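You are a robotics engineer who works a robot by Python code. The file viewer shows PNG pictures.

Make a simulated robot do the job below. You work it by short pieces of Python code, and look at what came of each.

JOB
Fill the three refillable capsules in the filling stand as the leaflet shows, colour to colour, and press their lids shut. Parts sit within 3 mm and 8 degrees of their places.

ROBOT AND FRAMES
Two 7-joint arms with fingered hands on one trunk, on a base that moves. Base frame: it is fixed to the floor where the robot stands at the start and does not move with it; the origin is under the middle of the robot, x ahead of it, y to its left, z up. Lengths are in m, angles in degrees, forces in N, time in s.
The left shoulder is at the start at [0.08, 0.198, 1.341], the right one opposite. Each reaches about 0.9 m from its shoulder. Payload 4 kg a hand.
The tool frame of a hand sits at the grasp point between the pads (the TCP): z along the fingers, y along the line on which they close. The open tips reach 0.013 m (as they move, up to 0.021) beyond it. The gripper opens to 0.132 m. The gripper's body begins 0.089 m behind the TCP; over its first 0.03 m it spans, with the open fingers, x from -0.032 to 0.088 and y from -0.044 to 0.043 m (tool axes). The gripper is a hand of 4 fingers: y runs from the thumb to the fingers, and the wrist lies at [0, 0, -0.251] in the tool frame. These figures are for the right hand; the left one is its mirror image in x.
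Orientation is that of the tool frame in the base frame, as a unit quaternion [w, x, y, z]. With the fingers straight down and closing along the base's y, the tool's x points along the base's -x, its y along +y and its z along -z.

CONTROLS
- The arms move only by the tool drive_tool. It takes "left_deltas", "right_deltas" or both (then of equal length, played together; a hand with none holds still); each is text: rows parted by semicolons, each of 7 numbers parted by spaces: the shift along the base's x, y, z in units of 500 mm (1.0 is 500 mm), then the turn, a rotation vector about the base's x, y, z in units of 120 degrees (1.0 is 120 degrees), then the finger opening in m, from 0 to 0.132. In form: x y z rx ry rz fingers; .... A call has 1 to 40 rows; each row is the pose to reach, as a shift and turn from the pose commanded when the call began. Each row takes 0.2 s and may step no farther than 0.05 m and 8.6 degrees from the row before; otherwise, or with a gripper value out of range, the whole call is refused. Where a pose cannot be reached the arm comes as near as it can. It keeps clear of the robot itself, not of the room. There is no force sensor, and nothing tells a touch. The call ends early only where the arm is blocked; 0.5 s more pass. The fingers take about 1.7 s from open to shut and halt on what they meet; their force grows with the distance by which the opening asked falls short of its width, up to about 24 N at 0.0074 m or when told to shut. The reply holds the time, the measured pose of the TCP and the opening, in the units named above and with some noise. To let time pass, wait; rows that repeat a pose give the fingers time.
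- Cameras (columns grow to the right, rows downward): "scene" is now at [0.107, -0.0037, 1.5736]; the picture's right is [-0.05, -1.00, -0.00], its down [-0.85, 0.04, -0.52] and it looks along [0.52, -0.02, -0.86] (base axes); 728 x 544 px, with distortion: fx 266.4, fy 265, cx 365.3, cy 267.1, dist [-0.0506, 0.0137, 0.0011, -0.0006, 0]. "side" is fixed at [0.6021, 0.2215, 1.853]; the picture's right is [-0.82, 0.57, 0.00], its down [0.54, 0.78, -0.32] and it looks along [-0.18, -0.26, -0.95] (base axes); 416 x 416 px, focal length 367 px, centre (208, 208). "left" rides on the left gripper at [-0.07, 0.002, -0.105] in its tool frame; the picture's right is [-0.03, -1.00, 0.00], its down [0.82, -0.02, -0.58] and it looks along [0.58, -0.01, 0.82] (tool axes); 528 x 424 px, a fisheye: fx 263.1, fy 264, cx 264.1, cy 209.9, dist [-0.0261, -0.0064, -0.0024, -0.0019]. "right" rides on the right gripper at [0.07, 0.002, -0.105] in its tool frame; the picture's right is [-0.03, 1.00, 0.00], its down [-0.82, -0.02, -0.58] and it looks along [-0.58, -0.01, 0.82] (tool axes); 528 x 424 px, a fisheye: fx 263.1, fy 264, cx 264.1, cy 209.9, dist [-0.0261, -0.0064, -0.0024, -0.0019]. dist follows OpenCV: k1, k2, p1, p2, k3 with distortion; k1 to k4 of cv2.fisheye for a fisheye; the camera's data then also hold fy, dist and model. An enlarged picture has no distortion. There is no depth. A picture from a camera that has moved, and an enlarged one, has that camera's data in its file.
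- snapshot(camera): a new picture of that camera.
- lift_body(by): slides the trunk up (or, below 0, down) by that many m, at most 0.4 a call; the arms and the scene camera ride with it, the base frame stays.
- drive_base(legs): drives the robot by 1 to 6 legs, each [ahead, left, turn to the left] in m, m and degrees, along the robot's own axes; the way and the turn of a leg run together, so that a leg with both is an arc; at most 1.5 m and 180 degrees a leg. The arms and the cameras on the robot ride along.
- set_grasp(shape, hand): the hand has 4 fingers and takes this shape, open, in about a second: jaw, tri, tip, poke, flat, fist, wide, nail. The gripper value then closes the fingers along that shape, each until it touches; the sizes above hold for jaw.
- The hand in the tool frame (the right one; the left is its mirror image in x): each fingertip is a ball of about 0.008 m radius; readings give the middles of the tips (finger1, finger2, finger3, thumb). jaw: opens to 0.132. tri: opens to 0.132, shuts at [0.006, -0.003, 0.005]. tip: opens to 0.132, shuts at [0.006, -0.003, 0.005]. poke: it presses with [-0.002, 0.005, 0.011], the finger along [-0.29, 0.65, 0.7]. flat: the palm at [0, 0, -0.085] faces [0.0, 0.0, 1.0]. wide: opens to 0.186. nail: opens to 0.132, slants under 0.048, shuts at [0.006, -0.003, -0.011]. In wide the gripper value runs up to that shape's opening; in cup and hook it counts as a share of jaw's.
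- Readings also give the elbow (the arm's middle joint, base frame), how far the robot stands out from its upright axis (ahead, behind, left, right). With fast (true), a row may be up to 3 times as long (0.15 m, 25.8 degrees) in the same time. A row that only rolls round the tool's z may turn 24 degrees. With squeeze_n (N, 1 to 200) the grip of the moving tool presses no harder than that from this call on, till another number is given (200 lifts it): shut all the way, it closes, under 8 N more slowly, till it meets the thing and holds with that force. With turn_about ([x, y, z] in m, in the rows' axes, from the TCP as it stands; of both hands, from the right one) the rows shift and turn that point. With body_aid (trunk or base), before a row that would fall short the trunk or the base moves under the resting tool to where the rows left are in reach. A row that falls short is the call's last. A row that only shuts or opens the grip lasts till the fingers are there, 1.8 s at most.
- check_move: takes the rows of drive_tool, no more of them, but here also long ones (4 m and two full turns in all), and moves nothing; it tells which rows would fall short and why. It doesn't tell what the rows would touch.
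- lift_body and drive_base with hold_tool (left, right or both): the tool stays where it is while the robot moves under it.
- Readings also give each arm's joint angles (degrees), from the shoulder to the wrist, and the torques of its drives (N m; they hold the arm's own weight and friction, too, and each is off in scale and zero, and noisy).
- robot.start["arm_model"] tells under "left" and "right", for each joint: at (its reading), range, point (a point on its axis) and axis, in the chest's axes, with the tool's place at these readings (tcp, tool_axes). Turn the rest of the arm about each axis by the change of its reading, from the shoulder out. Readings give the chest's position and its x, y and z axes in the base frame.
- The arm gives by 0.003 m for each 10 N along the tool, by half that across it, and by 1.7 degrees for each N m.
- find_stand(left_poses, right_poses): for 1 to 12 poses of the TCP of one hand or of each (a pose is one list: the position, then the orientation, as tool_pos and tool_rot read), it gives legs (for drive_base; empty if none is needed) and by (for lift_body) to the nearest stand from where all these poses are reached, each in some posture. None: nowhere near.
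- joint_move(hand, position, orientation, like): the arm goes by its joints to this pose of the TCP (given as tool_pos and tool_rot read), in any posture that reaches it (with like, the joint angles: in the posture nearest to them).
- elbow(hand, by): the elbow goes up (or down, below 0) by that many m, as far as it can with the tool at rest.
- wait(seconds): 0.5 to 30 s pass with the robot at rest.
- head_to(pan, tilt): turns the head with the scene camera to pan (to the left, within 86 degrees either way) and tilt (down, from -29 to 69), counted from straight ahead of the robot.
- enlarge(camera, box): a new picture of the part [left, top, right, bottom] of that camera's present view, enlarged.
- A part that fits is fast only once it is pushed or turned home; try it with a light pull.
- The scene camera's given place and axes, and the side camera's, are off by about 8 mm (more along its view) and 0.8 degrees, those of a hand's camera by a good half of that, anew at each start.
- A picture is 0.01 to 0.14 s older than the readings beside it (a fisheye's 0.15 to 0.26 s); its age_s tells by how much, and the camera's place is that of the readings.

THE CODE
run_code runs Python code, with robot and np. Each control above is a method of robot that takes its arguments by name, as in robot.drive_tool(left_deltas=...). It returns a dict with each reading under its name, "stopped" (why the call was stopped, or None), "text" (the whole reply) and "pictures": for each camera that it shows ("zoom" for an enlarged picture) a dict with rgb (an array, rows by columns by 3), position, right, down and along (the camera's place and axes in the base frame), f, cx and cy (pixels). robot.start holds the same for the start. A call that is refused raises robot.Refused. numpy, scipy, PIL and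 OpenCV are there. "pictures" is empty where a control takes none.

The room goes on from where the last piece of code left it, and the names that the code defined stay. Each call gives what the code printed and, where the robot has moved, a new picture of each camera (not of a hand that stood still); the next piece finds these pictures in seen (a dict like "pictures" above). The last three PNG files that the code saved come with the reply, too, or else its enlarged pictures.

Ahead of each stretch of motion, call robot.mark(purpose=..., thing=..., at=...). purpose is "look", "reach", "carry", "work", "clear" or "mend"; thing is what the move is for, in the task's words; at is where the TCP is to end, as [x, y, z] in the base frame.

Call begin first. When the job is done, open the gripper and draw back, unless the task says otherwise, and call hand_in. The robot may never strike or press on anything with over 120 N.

Request:
begin()

```text
The code runs in /workdir/runs/start0.
time: 0.0
left_tool_pos: [0.3775, 0.0961, 0.9876]
left_tool_rot: [0.0, 0.001, 1.0, 0.0]
left_width: 0.1319
left_shape: jaw
left_fingertips: [[-0.0183, 0.0738, 0.0054], [0.0182, 0.074, 0.0047], [0.0181, -0.074, 0.0055], [-0.0176, -0.0744, 0.0053]]
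left_joint angles: [-18.8, -45.3, 90.2, 72.7, 107.3, 162.3, -143.9]
left_joint torques: [-1.1, 7.1, 12.34, 8.01, 0.07, -0.18, 0.0]
left_elbow: [0.1047, 0.1885, 1.1283]
right_tool_pos: [0.3409, -0.1842, 0.9868]
right_tool_rot: [0.001, 0.0, 1.0, -0.001]
right_width: 0.1321
right_shape: jaw
right_fingertips: [[0.0189, 0.074, 0.0044], [-0.0177, 0.0738, 0.0049], [-0.0183, -0.074, 0.0047], [0.0173, -0.0746, 0.0055]]
right_joint angles: [-2.8, -59.6, 90.9, 86.0, 108.6, 160.9, 21.4]
right_joint torques: [0.28, 2.33, 10.86, 6.79, 0.02, 0.04, 0.04]
right_elbow: [0.0507, -0.1991, 1.1303]
trunk travel left (down, up): [-0.75, 0.09]
robot x, y, heading: [0.0002, -0.0035, -0.1]
stands out: [0.471, 0.275, 0.306, 0.275]
chest position: [0.0001, -0.0008, 1.34]
chest axes: [[1.0, 0.0, -0.0008], [0.0, 1.0, 0.0002], [0.0008, -0.0002, 1.0]]
head pan, tilt: [-2.6, 58.8]
at 0 s; pictures: scene, right, left, side
```

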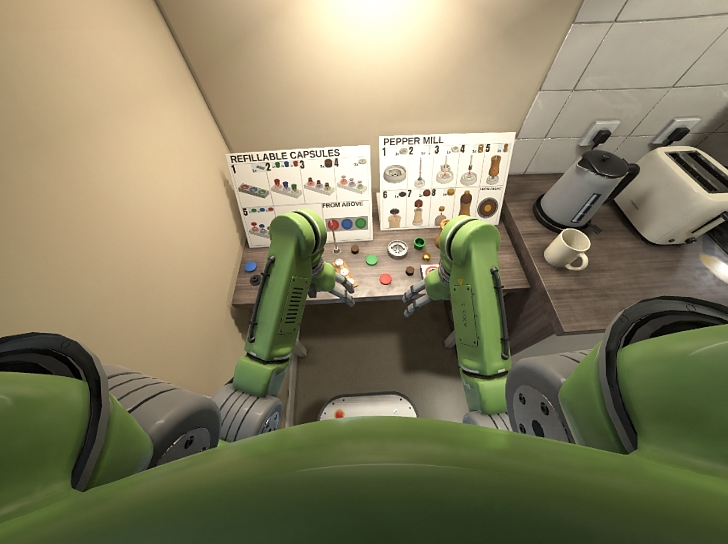

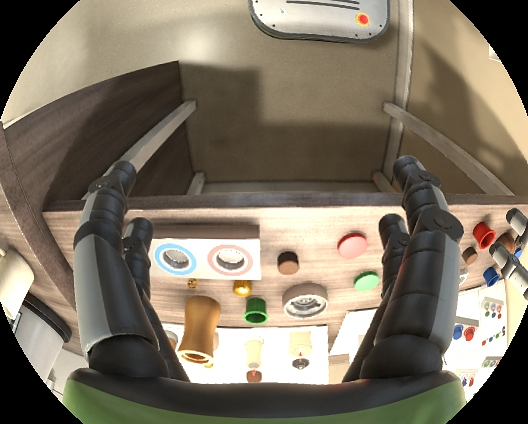

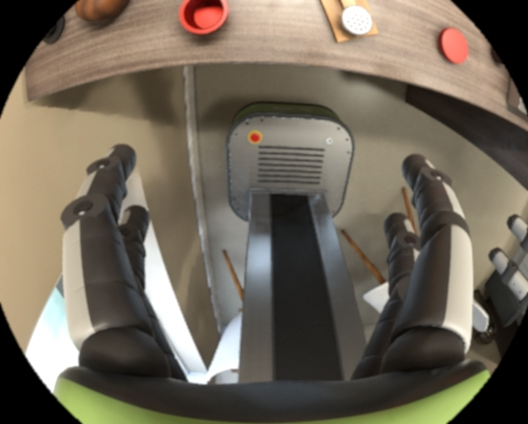

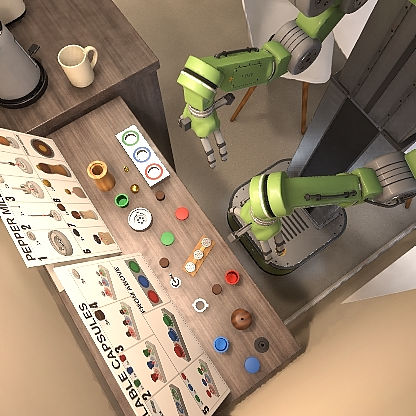

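```python
import numpy as np, cv2
from PIL import Image
def save(p,name): Image.fromarray(p['rgb']).save(name)
r=robot.enlarge(camera='scene',box=[220,135,385,255]); save(r['pictures']['zoom'],'a.png')
r=robot.enlarge(camera='side',box=[40,245,240,416]); save(r['pictures']['zoom'],'b.png')
r=robot.enlarge(camera='side',box=[80,115,300,385]); save(r['pictures']['zoom'],'c.png')
print(r['pictures']['zoom'].keys(), r['pictures']['zoom']['rgb'].shape)
print(robot.start.keys())
print(robot.start['arm_model'])
```

```text
dict_keys(['position', 'right', 'down', 'along', 'f', 'cx', 'cy', 'age_s', 'rgb']) (416, 416, 3)
dict_keys(['stopped', 'text', 'time', 'left_tool_pos', 'left_tool_rot', 'left_width', 'left_shape', 'left_fingertips', 'left_joint angles', 'left_joint torques', 'left_elbow', 'right_tool_pos', 'right_tool_rot', 'right_width', 'right_shape', 'right_fingertips', 'right_joint angles', 'right_joint torques', 'right_elbow', 'trunk travel left (down, up)', 'robot x, y, heading', 'stands out', 'chest position', 'chest axes', 'head pan, tilt', 'pictures', 'arm_model'])
{'left': {'at': [-18.79, -45.28, 90.23, 72.71, 107.33, 162.27, -143.89], 'range': [[-107.0, 107.0], [-66.0, 124.0], [-26.0, 95.0], [2.0, 147.0], [-164.0, 164.0], [-164.0, 164.0], [-172.0, 172.0]], 'point': [[0.0788, 0.1978, 0.1002], [0.0789, 0.1977, 0.0002], [-0.034, 0.2361, -0.1181], [0.1026, 0.1897, -0.2114], [0.2003, 0.1565, -0.1979], [0.3741, 0.0973, -0.1014], [0.3742, 0.0973, -0.1714]], 'axis': [[-0.0008, 0.0002, 1.0], [-0.322, -0.9467, -0.0001], [-0.322, -0.9467, -0.0001], [-0.322, -0.9467, -0.0001], [-0.8381, 0.2851, -0.465], [-0.7001, 0.5105, 0.4993], [-0.0011, 0.0004, 1.0]], 'slides': [False, False, False, False, False, False, False], 'tcp': [0.3744, 0.0972, -0.3527], 'tool_axes': [[-1.0, -0.0001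, -0.001], [-0.0001, 1.0, -0.0004], [0.0011, -0.0004, -1.0]]}, 'right': {'at': [-2.82, -59.58, 90.91, 85.97, 108.56, 160.94, 21.38], 'range': [[-107.0, 107.0], [-66.0, 124.0], [-26.0, 95.0], [2.0, 147.0], [-164.0, 164.0], [-164.0, 164.0], [-172.0, 172.0]], 'point': [[0.0788, -0.1973, 0.1003], [0.0789, -0.1973, 0.0002], [-0.0657, -0.2045, -0.0849], [0.0523, -0.1987, -0.2095], [0.1555, -0.1936, -0.1967], [0.3396, -0.1845, -0.1014], [0.3396, -0.1845, -0.1714]], 'axis': [[0.0008, -0.0002, -1.0], [0.0491, -0.9988, 0.0002], [0.0491, -0.9988, 0.0002], [0.0491, -0.9988, 0.0002], [0.8872, 0.0437, 0.4594], [0.8068, 0.3156, -0.4994], [0.0009, 0.0, -1.0]], 'slides': [False, False, False, False, False, False, False], 'tcp': [0.3398, -0.1845, -0.3527], 'tool_axes': [[-1.0, 0.0, -0.0009], [0.0, 1.0, 0.0], [0.0009, 0.0, -1.0]]}}
at 0 s; pictures: a.png, b.png, c.png
```

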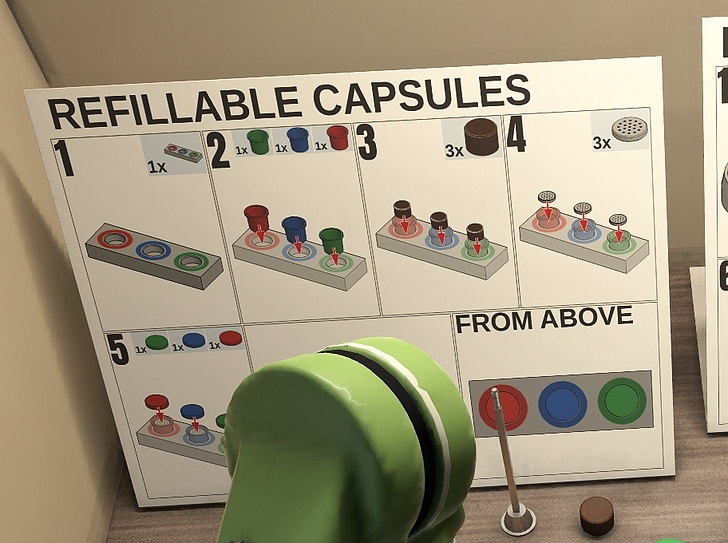

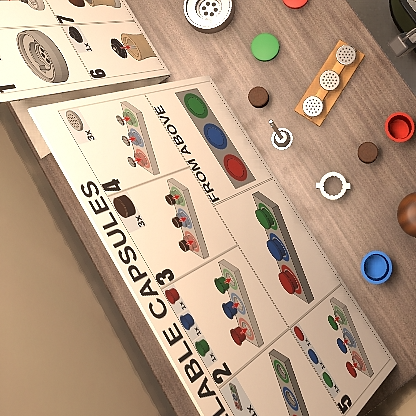

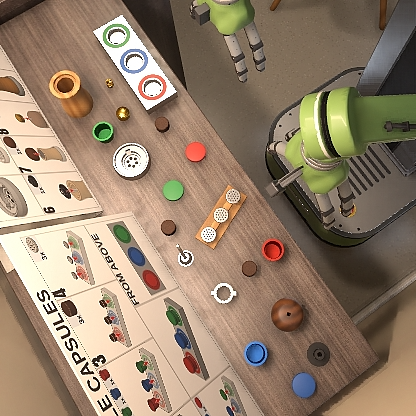

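```python
r=robot.enlarge(camera='scene',box=[225,150,305,210]); save(r['pictures']['zoom'],'a.png')
r=robot.enlarge(camera='scene',box=[295,150,375,210]); save(r['pictures']['zoom'],'b.png')
r=robot.enlarge(camera='side',box=[100,305,200,405]); save(r['pictures']['zoom'],'c.png')
```

```text
at 0 s; pictures: a.png, b.png, c.png
```

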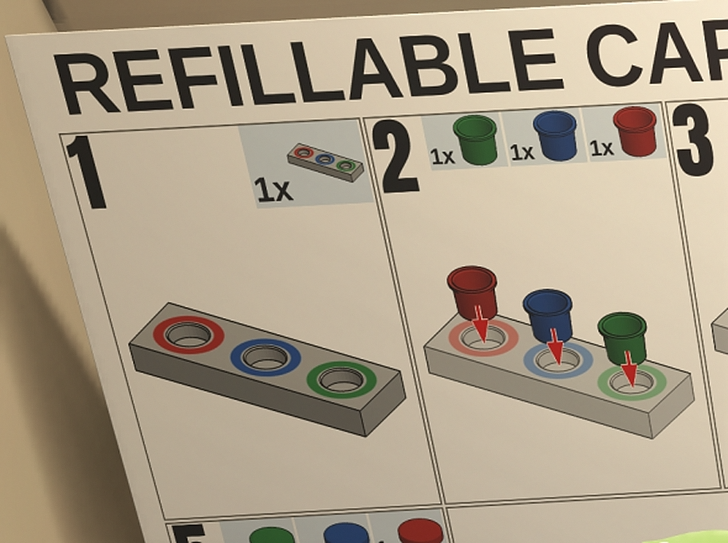

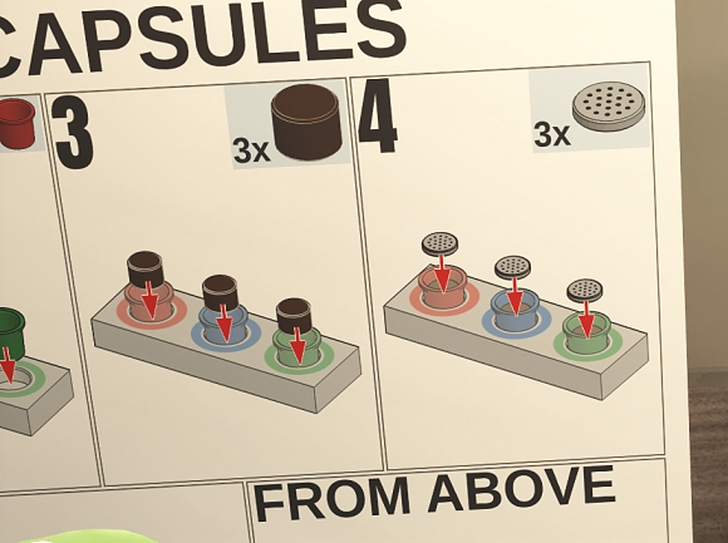

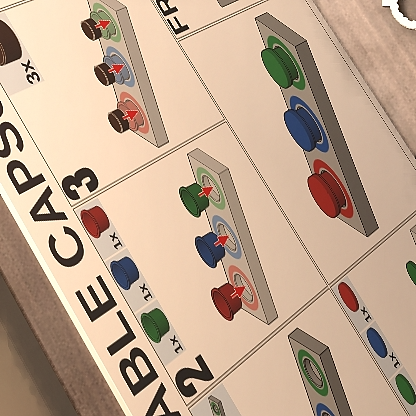

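```python
Z={}
def zoom(cam,box,name=None):
    p=robot.enlarge(camera=cam,box=list(box))['pictures']['zoom']
    if name: save(p,name+'.png'); Z[name]=p
    return p
zoom('side',[105,120,180,195],'s1')
zoom('side',[115,180,195,260],'s2')
zoom('side',[160,228,245,313],'s3')
```

```text
at 0 s; pictures: s1.png, s2.png, s3.png
```

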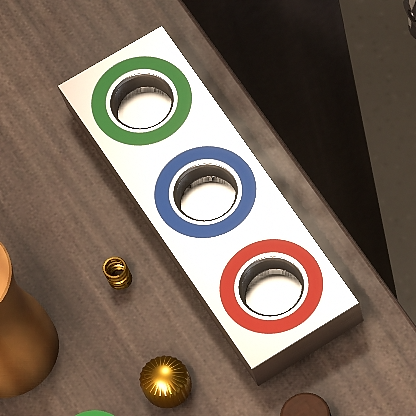

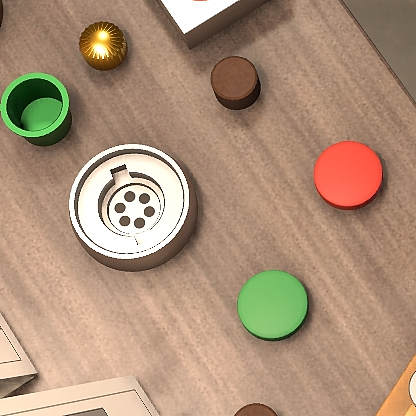

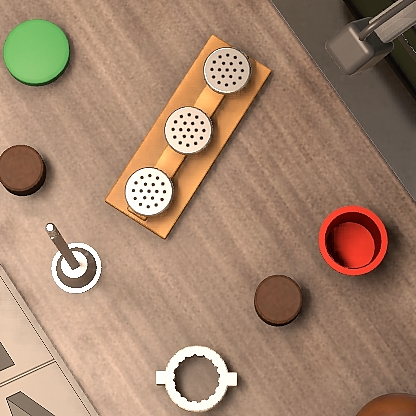

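```python
zoom('side',[200,295,285,380],'s4')
zoom('scene',[325,225,450,305],'h1')
zoom('scene',[228,235,308,295],'h2')
for k,p in robot.start['pictures'].items():
    print(k,{a:b for a,b in p.items() if a!='rgb'})
print({a:b for a,b in Z['h1'].items() if a!='rgb'})
```

```text
scene {'position': array([ 0.107 , -0.0037,  1.5736]), 'right': array([-4.620e-02, -9.989e-01, -1.000e-04]), 'down': array([-0.8548,  0.0396, -0.5175]), 'along': array([ 0.5169, -0.0238, -0.8557]), 'f': 266.4, 'cx': 365.3, 'cy': 267.1, 'fy': 265.0, 'dist': array([-0.0506,  0.0137,  0.0011, -0.0006,  0.    ]), 'model': 'radial', 'age_s': 0.029}
right {'position': array([ 0.2714, -0.1834,  1.0907]), 'right': array([2.560e-02, 9.997e-01, 6.000e-04]), 'down': array([ 0.8174, -0.0212,  0.5757]), 'along': array([ 0.5755, -0.0142, -0.8177]), 'f': 263.1, 'cx': 264.1, 'cy': 209.9, 'fy': 264.0, 'dist': array([-0.0261, -0.0064, -0.0024, -0.0019]), 'model': 'fisheye', 'age_s': 0.237}
left {'position': array([0.4467, 0.0997, 1.0922]), 'right': array([ 0.0259, -0.9997,  0.    ]), 'down': array([-0.8156, -0.0211,  0.5782]), 'along': array([-0.578 , -0.015 , -0.8159]), 'f': 263.1, 'cx': 264.1, 'cy': 209.9, 'fy': 264.0, 'dist': array([-0.0261, -0.0064, -0.0024, -0.0019]), 'model': 'fisheye', 'age_s': 0.208}
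side {'position': array([0.6021, 0.2215, 1.853 ]), 'right': array([-0.8214,  0.5703,  0.    ]), 'down': array([ 0.5413,  0.7796, -0.315 ]), 'along': array([-0.1796, -0.2587, -0.9491]), 'f': 366.6, 'cx': 208.0, 'cy': 208.0, 'age_s': 0.023}
{'position': array([ 0.107 , -0.0037,  1.5736]), 'right': array([-4.620e-02, -9.989e-01, -1.000e-04]), 'down': array([-0.8548,  0.0396, -0.5175]), 'along': array([ 0.5169, -0.0238, -0.8557]), 'f': 1543.4, 'cx': 233.8, 'cy': 284.0, 'age_s': 0.029}
at 0 s; pictures: s4.png, h1.png, h2.png
```

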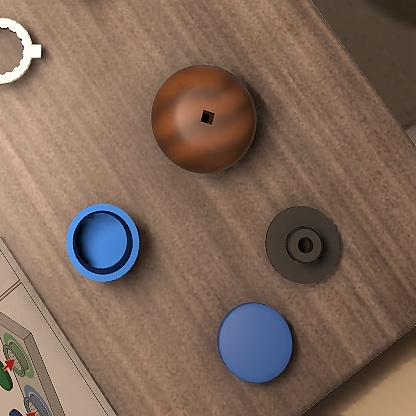

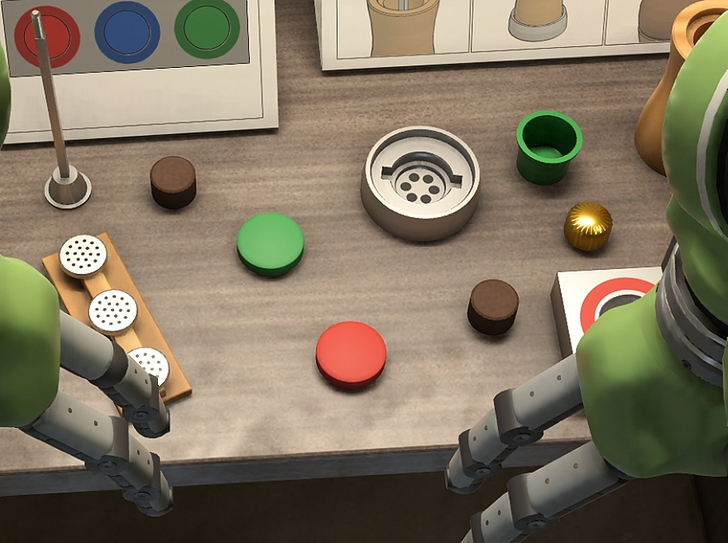

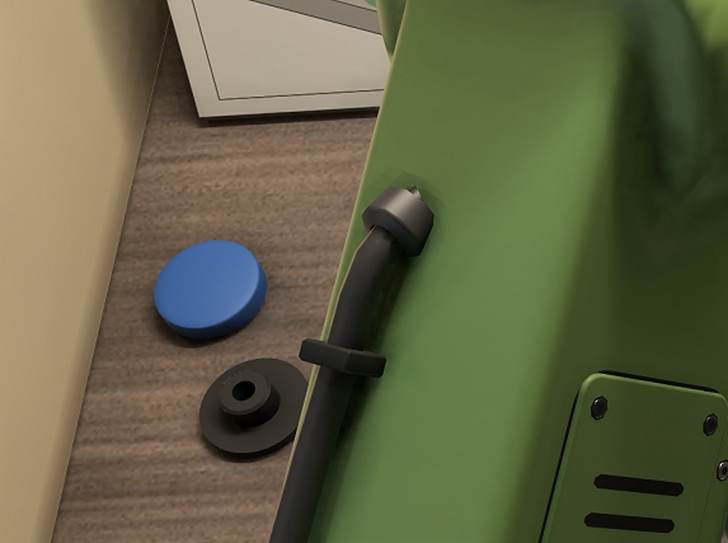

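```python
zoom('right',[140,200,290,330],'r1')
zoom('right',[260,215,400,330],'r2')
zoom('left',[300,0,490,100],'l1')
```

```text
at 0 s; pictures: r1.png, r2.png, l1.png
```

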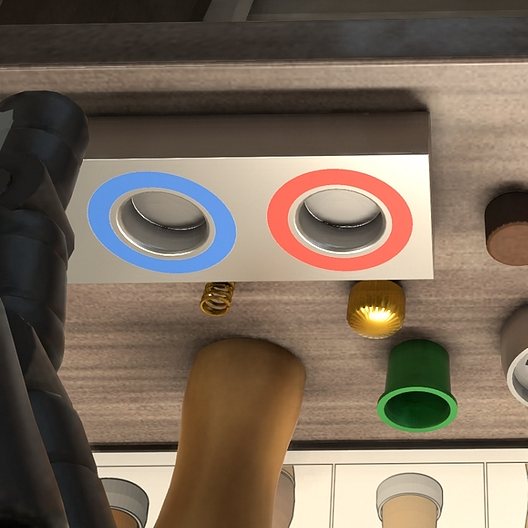

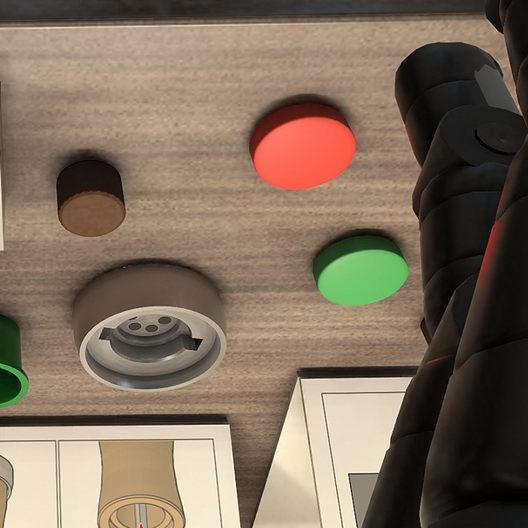

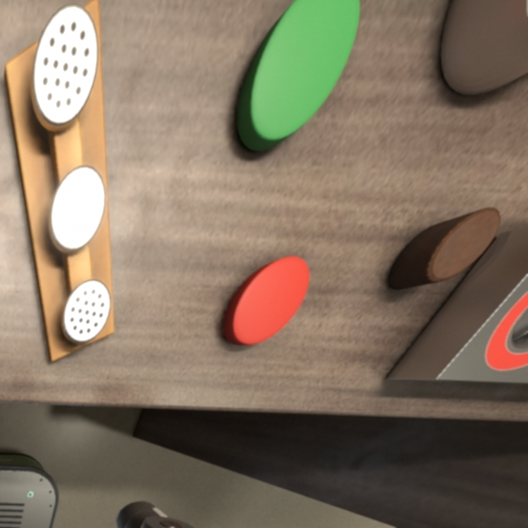

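```python
def ray(p,u,v):
    x=(u-p['cx'])/p['f']; y=(v-p['cy'])/p.get('fy',p['f'])
    if p.get('model')=='fisheye':
        K=np.eye(3); x,y=cv2.fisheye.undistortPoints(np.array([[[x,y]]],float),K,np.array(p['dist'],float))[0,0]
    elif p.get('model')=='radial':
        x,y=cv2.undistortPoints(np.array([[[x,y]]],float),np.eye(3),np.array(p['dist'],float))[0,0]
    d=x*np.array(p['right'])+y*np.array(p['down'])+np.array(p['along'])
    return np.array(p['position']),d/np.linalg.norm(d)
def tri(obs):
    A=np.zeros((3,3));b=np.zeros(3);R=[]
    for p,u,v in obs:
        o,d=ray(p,u,v);M=np.eye(3)-np.outer(d,d);A+=M;b+=M@o;R.append((o,M))
    X=np.linalg.solve(A,b)
    return X,[round(1000*float(np.linalg.norm(M@(X-o))),1) for o,M in R]
def onz(p,u,v,z):
    o,d=ray(p,u,v);return o+d*(z-o[2])/d[2]
def proj(p,X):
    X=np.atleast_2d(X)-np.array(p['position'])
    x=X@np.array(p['right']);y=X@np.array(p['down']);z=X@np.array(p['along'])
    if p.get('model')=='fisheye':
        r=np.hypot(x,y);th=np.arctan2(r,z);k=p['dist']
        td=th*(1+k[0]*th**2+k[1]*th**4+k[2]*th**6+k[3]*th**8); a=x/np.maximum(r,1e-9)*td;b=y/np.maximum(r,1e-9)*td
    elif p.get('model')=='radial':
        a=x/z;b=y/z;k=p['dist'];r2=a*a+b*b;g=1+k[0]*r2+k[1]*r2**2+k[4]*r2**3
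        a,b=a*g+2*k[2]*a*b+k[3]*(r2+2*a*a),b*g+k[2]*(r2+2*b*b)+2*k[3]*a*b
    else: a=x/z;b=y/z
    return np.stack([p['cx']+p['f']*a,p['cy']+p.get('fy',p['f'])*b],1)
np.set_printoptions(precision=4,suppress=True)
pts={'glid':[('s2',272.5,303.5),('h1',270,240),('r2',361,277)],
'rlid':[('s2',348,173),('h1',351,350),('r2',303,152),('l1',270,301)],
'puck1':[('s2',234,78),('h1',494,298),('r2',91,214),('l1',463,245)],
'gcup':[('s2',35,105),('h1',549,135),('r1',417,409)],
'redhole':[('s1',271.5,286),('r1',340,220)],
'bluehole':[('s1',205,191),('r1',162,222)],
'puck2':[('s3',21,167),('h1',173,174)],
'sv1':[('s3',149,190),('h1',84,254),('l1',66,65)],
'sv2':[('s3',188,129),('h1',113,310),('l1',79,208)],
'sv3':[('s3',226,69),('l1',87,310)],
'blid':[('s4',255,343),('h2',210,285)]}
for k,v in pts.items(): print(k,*tri([(Z[a],b,c) for a,b,c in v]))
for k in Z: print(k,{a:b for a,b in Z[k].items() if a!='rgb'})
```

```text
glid [ 0.5593 -0.042   0.868 ] [3.8, 2.4, 1.5]
rlid [ 0.4871 -0.0803  0.871 ] [5.3, 2.2, 2.5, 3.8]
puck1 [ 0.5087 -0.1578  0.8806] [4.9, 1.8, 3.6, 3.8]
gcup [ 0.6061 -0.2009  0.8876] [3.2, 2.7, 3.0]
redhole [ 0.484  -0.2247  0.8845] [2.5, 2.5]
bluehole [ 0.4833 -0.2906  0.8849] [2.3, 2.3]
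puck2 [0.6013 0.0102 0.8733] [3.2, 3.2]
sv1 [0.5519 0.0596 0.8782] [5.2, 4.2, 4.2]
sv2 [0.5156 0.0439 0.878 ] [5.4, 3.5, 3.7]
sv3 [0.4792 0.0355 0.8993] [1.9, 1.9]
blid [0.5619 0.3492 0.8491] [6.2, 6.2]
s1 {'position': array([0.6021, 0.2215, 1.853 ]), 'right': array([-0.8214,  0.5703,  0.    ]), 'down': array([ 0.5413,  0.7796, -0.315 ]), 'along': array([-0.1796, -0.2587, -0.9491]), 'f': 2033.4, 'cx': 571.3, 'cy': 488.1, 'age_s': 0.023}
s2 {'position': array([0.6021, 0.2215, 1.853 ]), 'right': array([-0.8214,  0.5703,  0.    ]), 'down': array([ 0.5413,  0.7796, -0.315 ]), 'along': array([-0.1796, -0.2587, -0.9491]), 'f': 1906.3, 'cx': 483.6, 'cy': 145.6, 'age_s': 0.023}
s3 {'position': array([0.6021, 0.2215, 1.853 ]), 'right': array([-0.8214,  0.5703,  0.    ]), 'down': array([ 0.5413,  0.7796, -0.315 ]), 'along': array([-0.1796, -0.2587, -0.9491]), 'f': 1794.2, 'cx': 234.9, 'cy': -97.9, 'age_s': 0.023}
s4 {'position': array([0.6021, 0.2215, 1.853 ]), 'right': array([-0.8214,  0.5703,  0.    ]), 'down': array([ 0.5413,  0.7796, -0.315 ]), 'along': array([-0.1796, -0.2587, -0.9491]), 'f': 1794.2, 'cx': 39.2, 'cy': -425.8, 'age_s': 0.023}
h1 {'position': array([ 0.107 , -0.0037,  1.5736]), 'right': array([-0.0462, -0.9989, -0.0001]), 'down': array([-0.8548,  0.0396, -0.5175]), 'along': array([ 0.5169, -0.0238, -0.8557]), 'f': 1543.4, 'cx': 233.8, 'cy': 284.0, 'age_s': 0.029}
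h2 {'position': array([ 0.107 , -0.0037,  1.5736]), 'right': array([-0.0462, -0.9989, -0.0001]), 'down': array([-0.8548,  0.0396, -0.5175]), 'along': array([ 0.5169, -0.0238, -0.8557]), 'f': 2369.4, 'cx': 1237.6, 'cy': 291.1, 'age_s': 0.029}
r1 {'position': array([ 0.2714, -0.1834,  1.0907]), 'right': array([0.0256, 0.9997, 0.0006]), 'down': array([ 0.8174, -0.0212,  0.5757]), 'along': array([ 0.5755, -0.0142, -0.8177]), 'f': 787.2, 'cx': 443.4, 'cy': 65.9, 'age_s': 0.237}
r2 {'position': array([ 0.2714, -0.1834,  1.0907]), 'right': array([0.0256, 0.9997, 0.0006]), 'down': array([ 0.8174, -0.0212,  0.5757]), 'along': array([ 0.5755, -0.0142, -0.8177]), 'f': 815.5, 'cx': 13.7, 'cy': 29.6, 'age_s': 0.237}
l1 {'position': array([0.4467, 0.0997, 1.0922]), 'right': array([ 0.0259, -0.9997,  0.    ]), 'down': array([-0.8156, -0.0211,  0.5782]), 'along': array([-0.578 , -0.015 , -0.8159]), 'f': 264.3, 'cx': -39.0, 'cy': 566.7, 'age_s': 0.208}
at 0 s; pictures: none, as the robot has not moved
```

```python
def sheet(ps,name,cols=3,size=420):
    ims=[cv2.resize(p['rgb'] if isinstance(p,dict) else p,(size,int(size*(p['rgb'] if isinstance(p,dict) else p).shape[0]/(p['rgb'] if isinstance(p,dict) else p).shape[1])),interpolation=cv2.INTER_CUBIC) for p in ps]
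    h=max(i.shape[0] for i in ims); rows=(len(ims)+cols-1)//cols
    S=np.zeros((rows*h,cols*size,3),np.uint8)
    for k,i in enumerate(ims): S[k//cols*h:k//cols*h+i.shape[0],k%cols*size:(k%cols+1)*size]=i
    Image.fromarray(S).save(name)
P0=robot.start['pictures']
def zat(cam,base,X,half):
    u,v=proj(base,X)[0]; H,W=base['rgb'].shape[:2]
    b=[max(0,u-half),max(0,v-half),min(W,u+half),min(H,v+half)]
    return zoom(cam,[int(round(x)) for x in b])
ps=[]
for X in ([0.606,-0.2,0.88],[0.487,-0.08,0.868],[0.509,-0.158,0.873]):
    ps+=[zat('right',P0['right'],X,24),zat('scene',P0['scene'],X,14),zat('side',P0['side'],X,14)]
sheet(ps,'a.png')
ps=[zat('left',P0['left'],[0.48,0.03,0.88],30),zat('left',P0['left'],[0.475,0.14,0.88],36),zat('scene',P0['scene'],[0.535,0.05,0.88],18),zat('right',P0['right'],[0.484,-0.225,0.885],36),zoom('scene',[345,155,370,175]),zoom('scene',[238,203,278,243])]
sheet(ps,'b.png')
```

```text
at 0 s; pictures: a.png, b.png
```

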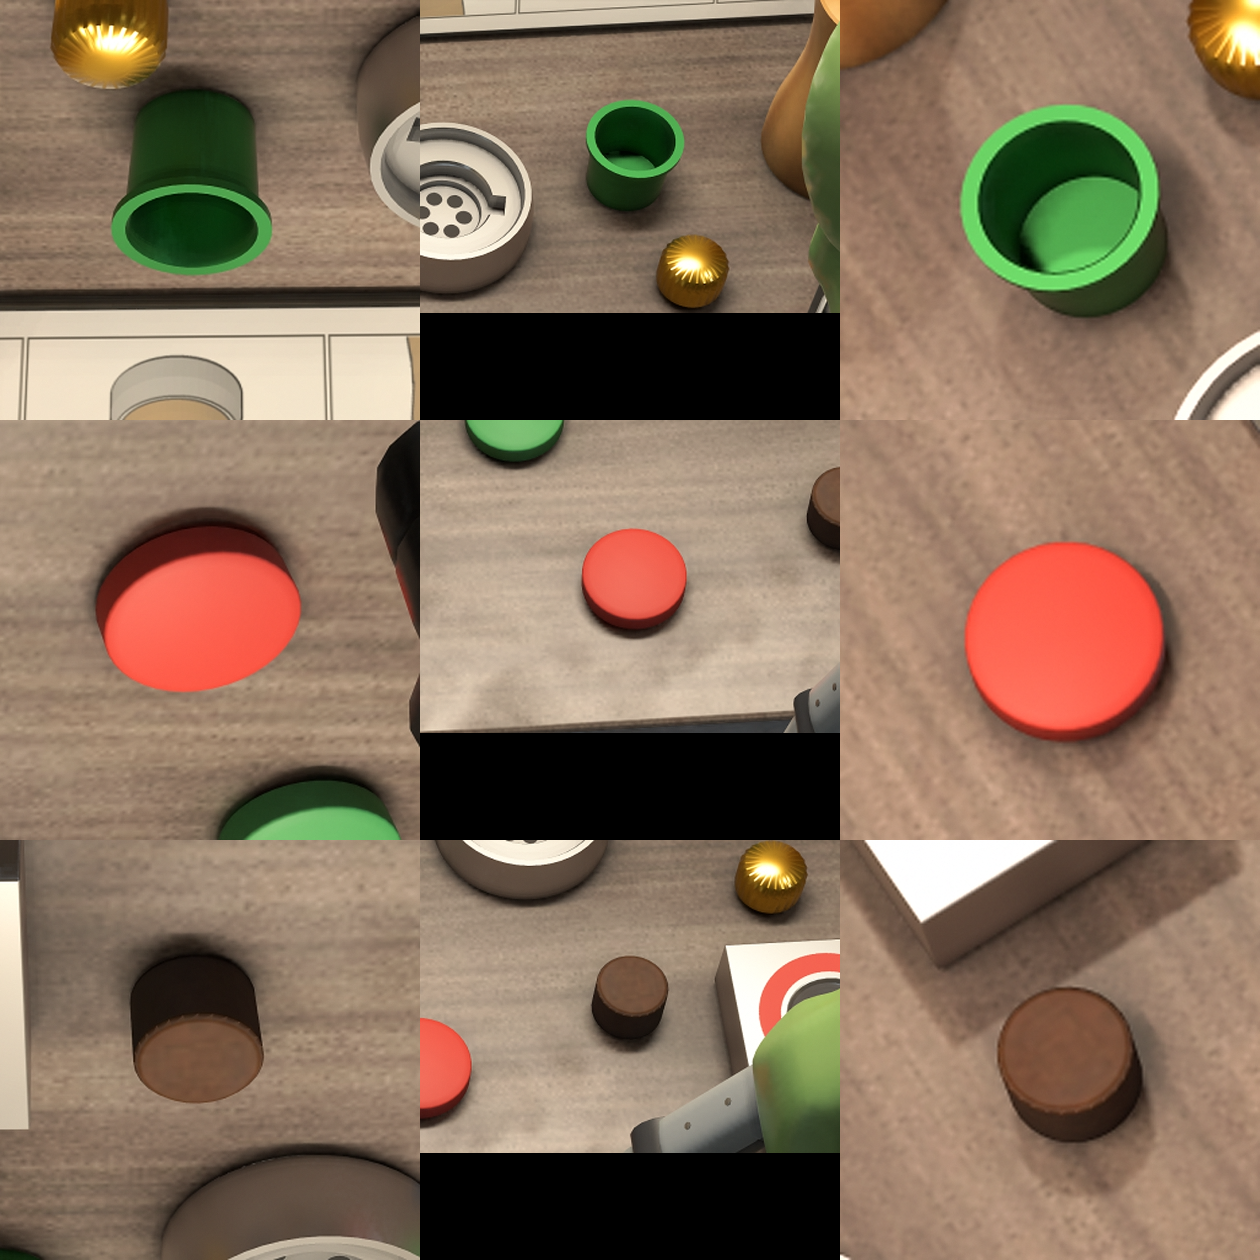

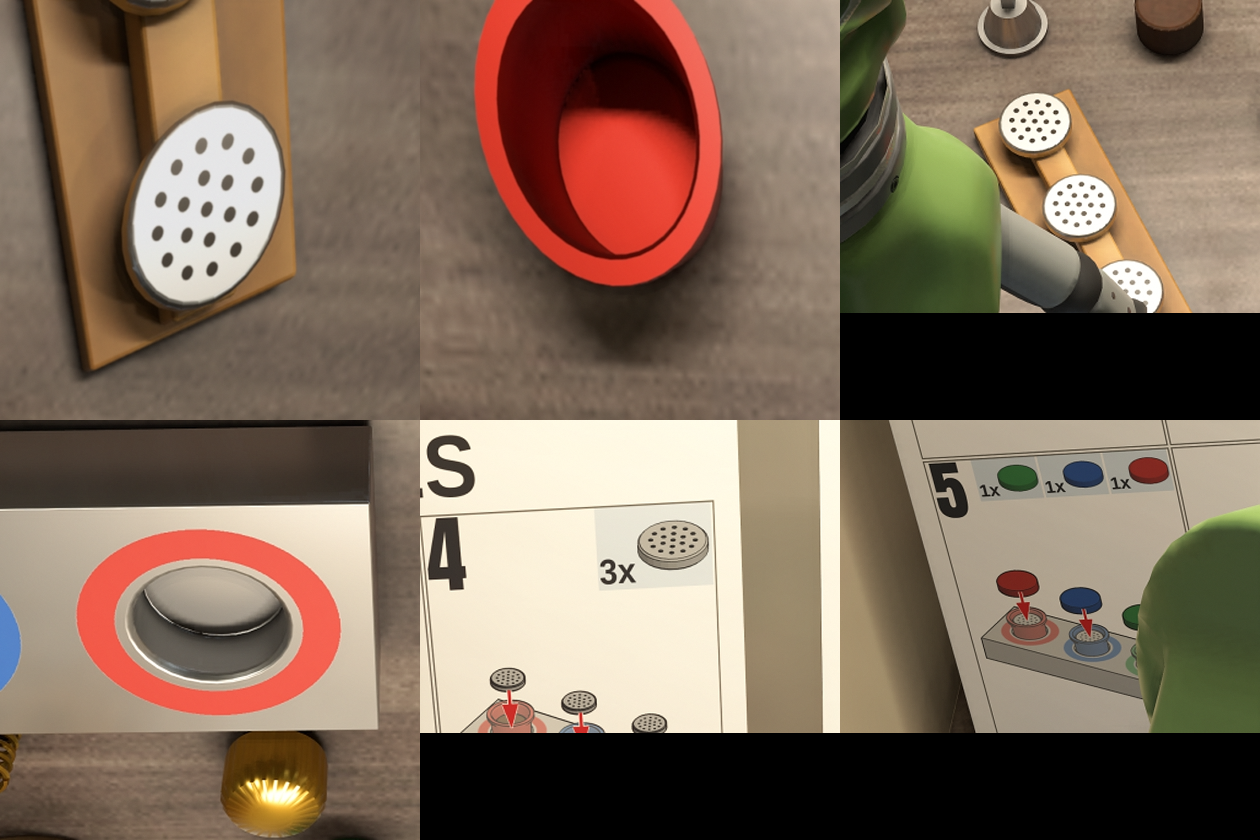

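```python
from scipy.optimize import least_squares
from scipy.spatial.transform import Rotation as Rot
from scipy.ndimage import map_coordinates, gaussian_filter
PAR={}; PRI={}
def setp(k,v,s=None,mu=None):
    PAR[k]=float(v)
    if s is not None: PRI[k]=(float(v if mu is None else mu),s)
for c,st,sr in (('scene',.006,.6),('side',.006,.6),('left',.003,.35),('right',.003,.35)):
    for i in range(3): setp(f'{c}.t{i}',0,st); setp(f'{c}.r{i}',0,np.radians(sr))
def cor(p,P=None):
    P=P or PAR; c=p['cam']
    R=np.stack([p['right'],p['down'],p['along']],1); U,_,Vt=np.linalg.svd(R); R=U@Vt
    t=np.array([P[f'{c}.t{i}'] for i in range(3)]); w=np.array([P[f'{c}.r{i}'] for i in range(3)])
    s=p.get('shot')
    if s and f'{s}.t0' in P:
        t=t+np.array([P[f'{s}.t{i}'] for i in range(3)]); w=w+np.array([P[f'{s}.r{i}'] for i in range(3)])
    R2=R@cv2.Rodrigues(w)[0]
    q={k:v for k,v in p.items()}; q['position']=np.array(p['position'])+R@t; q['right'],q['down'],q['along']=R2.T
    return q
for k,p in Z.items(): p['cam']={'s':'side','h':'scene','r':'right','l':'left'}[k[0]]
for k,p in P0.items(): p['cam']=k
# coarse, by hand-picked centres
pts.update({'greenhole':[('s1',141,102)],'rcup':[('s3',353,240)],'puck3':[('s3',278,297)],'bcup':[('s4',103,242)]})
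kind={'glid':'lid','rlid':'lid','blid':'lid','puck1':'puck','puck2':'puck','puck3':'puck','gcup':'cup','rcup':'cup','bcup':'cup','redhole':'hole','bluehole':'hole','greenhole':'hole','sv1':'sv','sv2':'sv','sv3':'sv'}
for k,z in (('lid',.868),('puck',.877),('cup',.888),('hole',.884),('sv',.88)): setp(k+'.z',z,.02)
for k,v in pts.items():
    X=onz(Z[v[0][0]],v[0][1],v[0][2],PAR[kind[k]+'.z']); setp(k+'.x',X[0]); setp(k+'.y',X[1])
def C(k,P=None):
    P=P or PAR; return np.array([P[k+'.x'],P[k+'.y'],P.get(k+'.z',P.get(kind[k]+'.z'))])
def solve(fun,keys,loss='soft_l1',verbose=False):
    sc=np.array([1e-3]*len(keys)); x0=np.array([PAR[k] for k in keys])
    def f(x):
        P=dict(PAR); P.update(zip(keys,x0+x*sc))
        return np.concatenate([fun(P),[(P[k]-PRI[k][0])/PRI[k][1] for k in keys if k in PRI]])
    s=least_squares(f,np.zeros(len(keys)),diff_step=None,method='trf',loss=loss,f_scale=2.0,jac='2-point',max_nfev=40)
    PAR.update(zip(keys,map(float,x0+s.x*sc)))
    sd=np.sqrt(np.diag(np.linalg.pinv(s.jac.T@s.jac)))*sc
    return dict(zip(keys,sd))
def f0(P):
    out=[]
    for k,v in pts.items():
        for a,u,w in v: out+=list((proj(cor(Z[a],P),C(k,P))[0]-[u,w])/1.5)
    return np.array(out)
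sd=solve(f0,list(PAR))
print(np.round(f0(PAR)*1.5,1))
for k in PAR: print(k,round(PAR[k],4),round(sd[k],4),end=' | ')
```

```text
[-0.1  0.2  0.2 -0.3  0.1 -0.5 -0.1  0.2  0.2  0.3 -0.3  0.8 -0.5  0.4
  0.  -0.5  0.5 -0.   0.5 -0.3 -0.1 -0.5 -0.3 -0.2 -0.1  0.2  0.1  0.
 -0.1  0.1 -0.  -0.1  0.3  0.2 -0.2  0.2 -0.3 -0.2 -0.4  0.2 -0.2  0.2
 -0.4  0.1  0.3  0.1  0.2  0.   0.5 -0.  -0.3 -0.1  0.5  0.4  0.6  0.
 -0.  -0.5 -0.4 -0.3  0.  -0.  -0.  -0.  -0.  -0.  -0.  -0. ]
scene.t0 0.0022 0.0044 | scene.r0 0.0014 0.006 | scene.t1 -0.0004 0.0048 | scene.r1 -0.0056 0.0053 | scene.t2 -0.0158 0.0045 | scene.r2 0.0212 0.0044 | side.t0 -0.0008 0.0051 | side.r0 0.0024 0.005 | side.t1 -0.0004 0.005 | side.r1 -0.0041 0.0054 | side.t2 0.0044 0.0056 | side.r2 0.0008 0.0053 | left.t0 0.0002 0.0023 | left.r0 -0.0013 0.0058 | left.t1 -0.0011 0.0024 | left.r1 -0.0021 0.0046 | left.t2 0.003 0.0025 | left.r2 -0.0018 0.0053 | right.t0 0.0012 0.0025 | right.r0 -0.0018 0.0053 | right.t1 0.0025 0.0026 | right.r1 0.001 0.0052 | right.t2 -0.0 0.0023 | right.r2 -0.0013 0.0048 | lid.z 0.8718 0.0032 | puck.z 0.8801 0.0032 | cup.z 0.8904 0.0034 | hole.z 0.888 0.0033 | sv.z 0.8809 0.0034 | glid.x 0.56 0.0029 | glid.y -0.0426 0.0024 | rlid.x 0.4877 0.0026 | rlid.y -0.0801 0.0024 | puck1.x 0.5094 0.0027 | puck1.y -0.1583 0.0026 | gcup.x 0.6062 0.0032 | gcup.y -0.202 0.0029 | redhole.x 0.4862 0.0029 | redhole.y -0.2253 0.0029 | bluehole.x 0.4859 0.0029 | bluehole.y -0.2912 0.0033 | puck2.x 0.6022 0.003 | puck2.y 0.0091 0.0025 | sv1.x 0.5522 0.0029 | sv1.y 0.0595 0.0024 | sv2.x 0.5159 0.0027 | sv2.y 0.0441 0.0023 | sv3.x 0.4798 0.0026 | sv3.y 0.0286 0.0024 | blid.x 0.5617 0.0034 | blid.y 0.3448 0.0035 | greenhole.x 0.4864 0.0032 | greenhole.y -0.3558 0.0037 | rcup.x 0.4785 0.0028 | rcup.y 0.1447 0.0026 |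 puck3.x 0.5275 0.0029 | puck3.y 0.1455 0.0026 | bcup.x 0.5971 0.0033 | bcup.y 0.262 0.0031 |
at 0 s; pictures: none, as the robot has not moved
```

```python
setp('table',0.860,.01)
for k,v in {'hole.ro':.0265,'hole.ri':.0185,'cup.ro':.019,'cup.ri':.015,'cup.rb':.0163,'lid.r':.019,'lid.dz':.001,'lid.t':.007,'puck.r':.0135,'puck.dz':.0005,'sv.r':.0132,'sv.t':.004}.items(): setp(k,v,.002)
PRI['lid.dz']=(.001,.0002);PRI['puck.dz']=(.0005,.0002)
# circles: name -> (radius, z offset from the top, arc)
CIR={'hole':{'ro':(lambda P:(P['hole.ro'],0),'all'),'ri':(lambda P:(P['hole.ri'],0),'all')},
 'cup':{'ro':(lambda P:(P['cup.ro'],0),'all'),'ri':(lambda P:(P['cup.ri'],0),'all'),'rb':(lambda P:(P['cup.rb'],P['table']-P['cup.z']),'near')},
 'lid':{'top':(lambda P:(P['lid.r'],-P['lid.dz']),'far'),'bot':(lambda P:(P['lid.r'],-P['lid.t']),'near')},
 'puck':{'top':(lambda P:(P['puck.r'],-P['puck.dz']),'far'),'bot':(lambda P:(P['puck.r'],P['table']-P['puck.z']+P['puck.dz']),'near')},
 'sv':{'top':(lambda P:(P['sv.r'],0),'all')}}
def circ(k,c,phi,P):
    r,dz=CIR[kind[k]][c][0](P); X=C(k,P)
    return X+np.stack([r*np.cos(phi),r*np.sin(phi),np.full(len(phi),dz)],1)
def smooth(p):
    if 'sm' not in p: p['sm']=gaussian_filter(np.sqrt(p['rgb'].astype(np.float32)+10)*16,(1.0,1.0,0))
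    return p['sm']
def edges(p,k,c,win_mm=1.0,n=48,thr=3.0,P=None):
    P=P or PAR; q=cor(p,P); X=C(k,P); arc=CIR[kind[k]][c][1]
    d=np.array(q['position'])-X; a0=np.arctan2(d[1],d[0])
    if arc=='all': phi=np.linspace(0,2*np.pi,n,endpoint=False)
    elif arc=='near': phi=a0+np.linspace(-1.1,1.1,n//2)
    else: phi=a0+np.pi+np.linspace(-1.45,1.45,n//2)
    U=proj(q,circ(k,c,phi,P)); T=proj(q,circ(k,c,phi+1e-3,P))-U
    N=np.stack([T[:,1],-T[:,0]],1); N/=np.linalg.norm(N,axis=1)[:,None]
    ppm=q['f']/max((X-q['position'])@q['along'],1e-3)/1000
    w=max(2.5,win_mm*ppm); s=np.arange(-w-1,w+1.01,0.5)
    G=U[:,None,:]+s[None,:,None]*N[:,None,:]; im=smooth(p); H,W=im.shape[:2]
    ok=(G[...,0].min(1)>1)&(G[...,0].max(1)<W-2)&(G[...,1].min(1)>1)&(G[...,1].max(1)<H-2)
    V=np.stack([map_coordinates(im[...,j],[G[...,1]-.5,G[...,0]-.5],order=1,mode='nearest') for j in range(3)],-1)
    g=np.linalg.norm(V[:,2:]-V[:,:-2],axis=-1); ss=s[1:-1]; i=g.argmax(1); ar=np.arange(len(phi))
    ok&=(i>0)&(i<len(ss)-1)&(g[ar,i]>thr); i=np.clip(i,1,len(ss)-2)
    # centroid of the peak
    off=np.zeros(len(phi))
    for j in ar:
        gg=g[j]-0.6*g[j,i[j]]; lo=hi=i[j]
        while lo>0 and gg[lo-1]>0: lo-=1
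        while hi<len(ss)-1 and gg[hi+1]>0: hi+=1
        off[j]=(ss[lo:hi+1]*gg[lo:hi+1]).sum()/max(gg[lo:hi+1].sum(),1e-9)
    Q=U+off[:,None]*N
    return dict(p=p,k=k,c=c,phi=phi[ok],Q=Q[ok],N=N[ok],sig=np.hypot(0.5,0.12*ppm),ppm=ppm)
def eres(E,P):
    out=[];cache={}
    for e in E:
        if not len(e['phi']): continue
        if id(e['p']) not in cache: cache[id(e['p'])]=cor(e['p'],P)
        out.append(((proj(cache[id(e['p'])],circ(e['k'],e['c'],e['phi'],P))-e['Q'])*e['N']).sum(1)/e['sig']*e.get('w',1))
    return np.concatenate(out) if out else np.zeros(0)
def overlay(p,E,names=None,crop=True):
    im=cv2.resize(p['rgb'],None,fx=2,fy=2,interpolation=cv2.INTER_CUBIC); q=cor(p); allU=[]
    for e in E:
        if e['p'] is not p: continue
        U=proj(q,circ(e['k'],e['c'],np.linspace(0,2*np.pi,90),PAR))*2; allU.append(U)
        cv2.polylines(im,[np.int32((U-.5)*16)],True,(0,255,255),1,cv2.LINE_AA,4)
        for u in e['Q']*2: cv2.circle(im,tuple(np.int32((u-.5)*16).tolist()),24,(255,0,255),-1,cv2.LINE_AA,4)
    if crop and allU:
        U=np.vstack(allU); c=(U.min(0)+U.max(0))/2; h=max(U.max(0)-U.min(0))*0.62
        im=cv2.getRectSubPix(im,(int(2*h),int(2*h)),(float(c[0]),float(c[1])))
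    return im
def zobj(cam,base,k,m=1.5,shot=None):
    q=cor(base); X=C(k); r={'hole':.027,'cup':.025,'lid':.02,'puck':.018,'sv':.014}.get(kind[k],.02)
    u,v=proj(q,X-[0,0,.008 if kind[k] in('cup','puck') else 0])[0]; half=max(q['f']*r*m/np.linalg.norm(X-q['position']),{'scene':45,'side':34}.get(cam,20)); H,W=base['rgb'].shape[:2]
    p=zoom(cam,[int(round(x)) for x in (max(0,u-half),max(0,v-half),min(W,u+half),min(H,v+half))]); p['cam']=cam; p['shot']=shot
    return p
VIS={'side':list(kind),'scene':['glid','rlid','blid','puck1','puck2','gcup','sv1','sv2'],'right':['glid','rlid','puck1','gcup','redhole','bluehole'],'left':['rlid','sv3','sv2','rcup','puck1']}
VIEWS=[(zobj(c,P0[c],k),k) for c in VIS for k in VIS[c]]
def getE(V,win): return [edges(p,k,c,win) for p,k in V for c in CIR[kind[k]]]
for win in (2.0,1.5,1.0,0.7):
    E=getE(VIEWS,win); sd=solve(lambda P:eres(E,P),list(PAR))
    print(win,np.median(np.abs(eres(E,PAR))))
for k in PAR: print(k,round(PAR[k],4),round(sd[k],4),end=' | ')
sheet([overlay(p,E) for p,k in VIEWS[:18]],'a.png',6,250); sheet([overlay(p,E) for p,k in VIEWS[18:]],'b.png',4,370)
```

```text
2.0 0.538844383916657
1.5 0.4955887054437141
1.0 0.4261410041856766
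0.7 0.43538349164543033
scene.t0 0.0045 0.0023 | scene.r0 0.0031 0.0015 | scene.t1 0.0017 0.0023 | scene.r1 -0.009 0.0021 | scene.t2 -0.0146 0.004 | scene.r2 0.0197 0.0031 | side.t0 -0.0029 0.0026 | side.r0 0.0013 0.0009 | side.t1 -0.0026 0.0022 | side.r1 -0.0002 0.0018 | side.t2 0.0059 0.0055 | side.r2 0.0001 0.0035 | left.t0 -0.0006 0.0021 | left.r0 -0.0106 0.0023 | left.t1 -0.0012 0.0021 | left.r1 -0.0019 0.0022 | left.t2 0.0016 0.002 | left.r2 -0.0007 0.003 | right.t0 0.0017 0.0023 | right.r0 -0.0024 0.0008 | right.t1 0.0017 0.0022 | right.r1 0.0017 0.0022 | right.t2 0.0002 0.002 | right.r2 -0.002 0.003 | lid.z 0.875 0.0027 | puck.z 0.8865 0.0026 | cup.z 0.8919 0.0026 | hole.z 0.8902 0.0026 | sv.z 0.8818 0.0026 | glid.x 0.5577 0.0023 | glid.y -0.0422 0.0021 | rlid.x 0.4855 0.0021 | rlid.y -0.0795 0.0021 | puck1.x 0.5072 0.0023 | puck1.y -0.1576 0.0023 | gcup.x 0.6037 0.0026 | gcup.y -0.2008 0.0025 | redhole.x 0.4843 0.0023 | redhole.y -0.2239 0.0025 | bluehole.x 0.4841 0.0024 | bluehole.y -0.2888 0.0028 | puck2.x 0.6005 0.0025 | puck2.y 0.0096 0.0022 | sv1.x 0.5504 0.0023 | sv1.y 0.0602 0.0021 | sv2.x 0.5141 0.0022 | sv2.y 0.0447 0.0021 | sv3.x 0.4778 0.0021 | sv3.y 0.0293 0.002 | blid.x 0.5592 0.0027 | blid.y 0.3451 0.0032 | greenhole.x 0.4837 0.0025 | greenhole.y -0.3538 0.0031 | rcup.x 0.4766 0.0022 | rcup.y 0.1449 0.0023 | puck3.x 0.5259 0.0023 | puck3.y 0.1463 0.0023 | bcup.x 0.5951 0.0027 | bcup.y 0.2617 0.0028 | table 0.8576 0.0027 | hole.ro 0.0265 0.0002 | hole.ri 0.0165 0.0001 | cup.ro 0.0182 0.0001 | cup.ri 0.015 0.0001 | cup.rb 0.0141 0.0001 | lid.r 0.0181 0.0001 | lid.dz 0.001 0.0002 | lid.t 0.0087 0.0002 | puck.r 0.0124 0.0001 | puck.dz 0.0047 0.0002 | sv.r 0.0125 0.0001 | sv.t 0.004 0.002 |
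at 0 s; pictures: a.png, b.png
```

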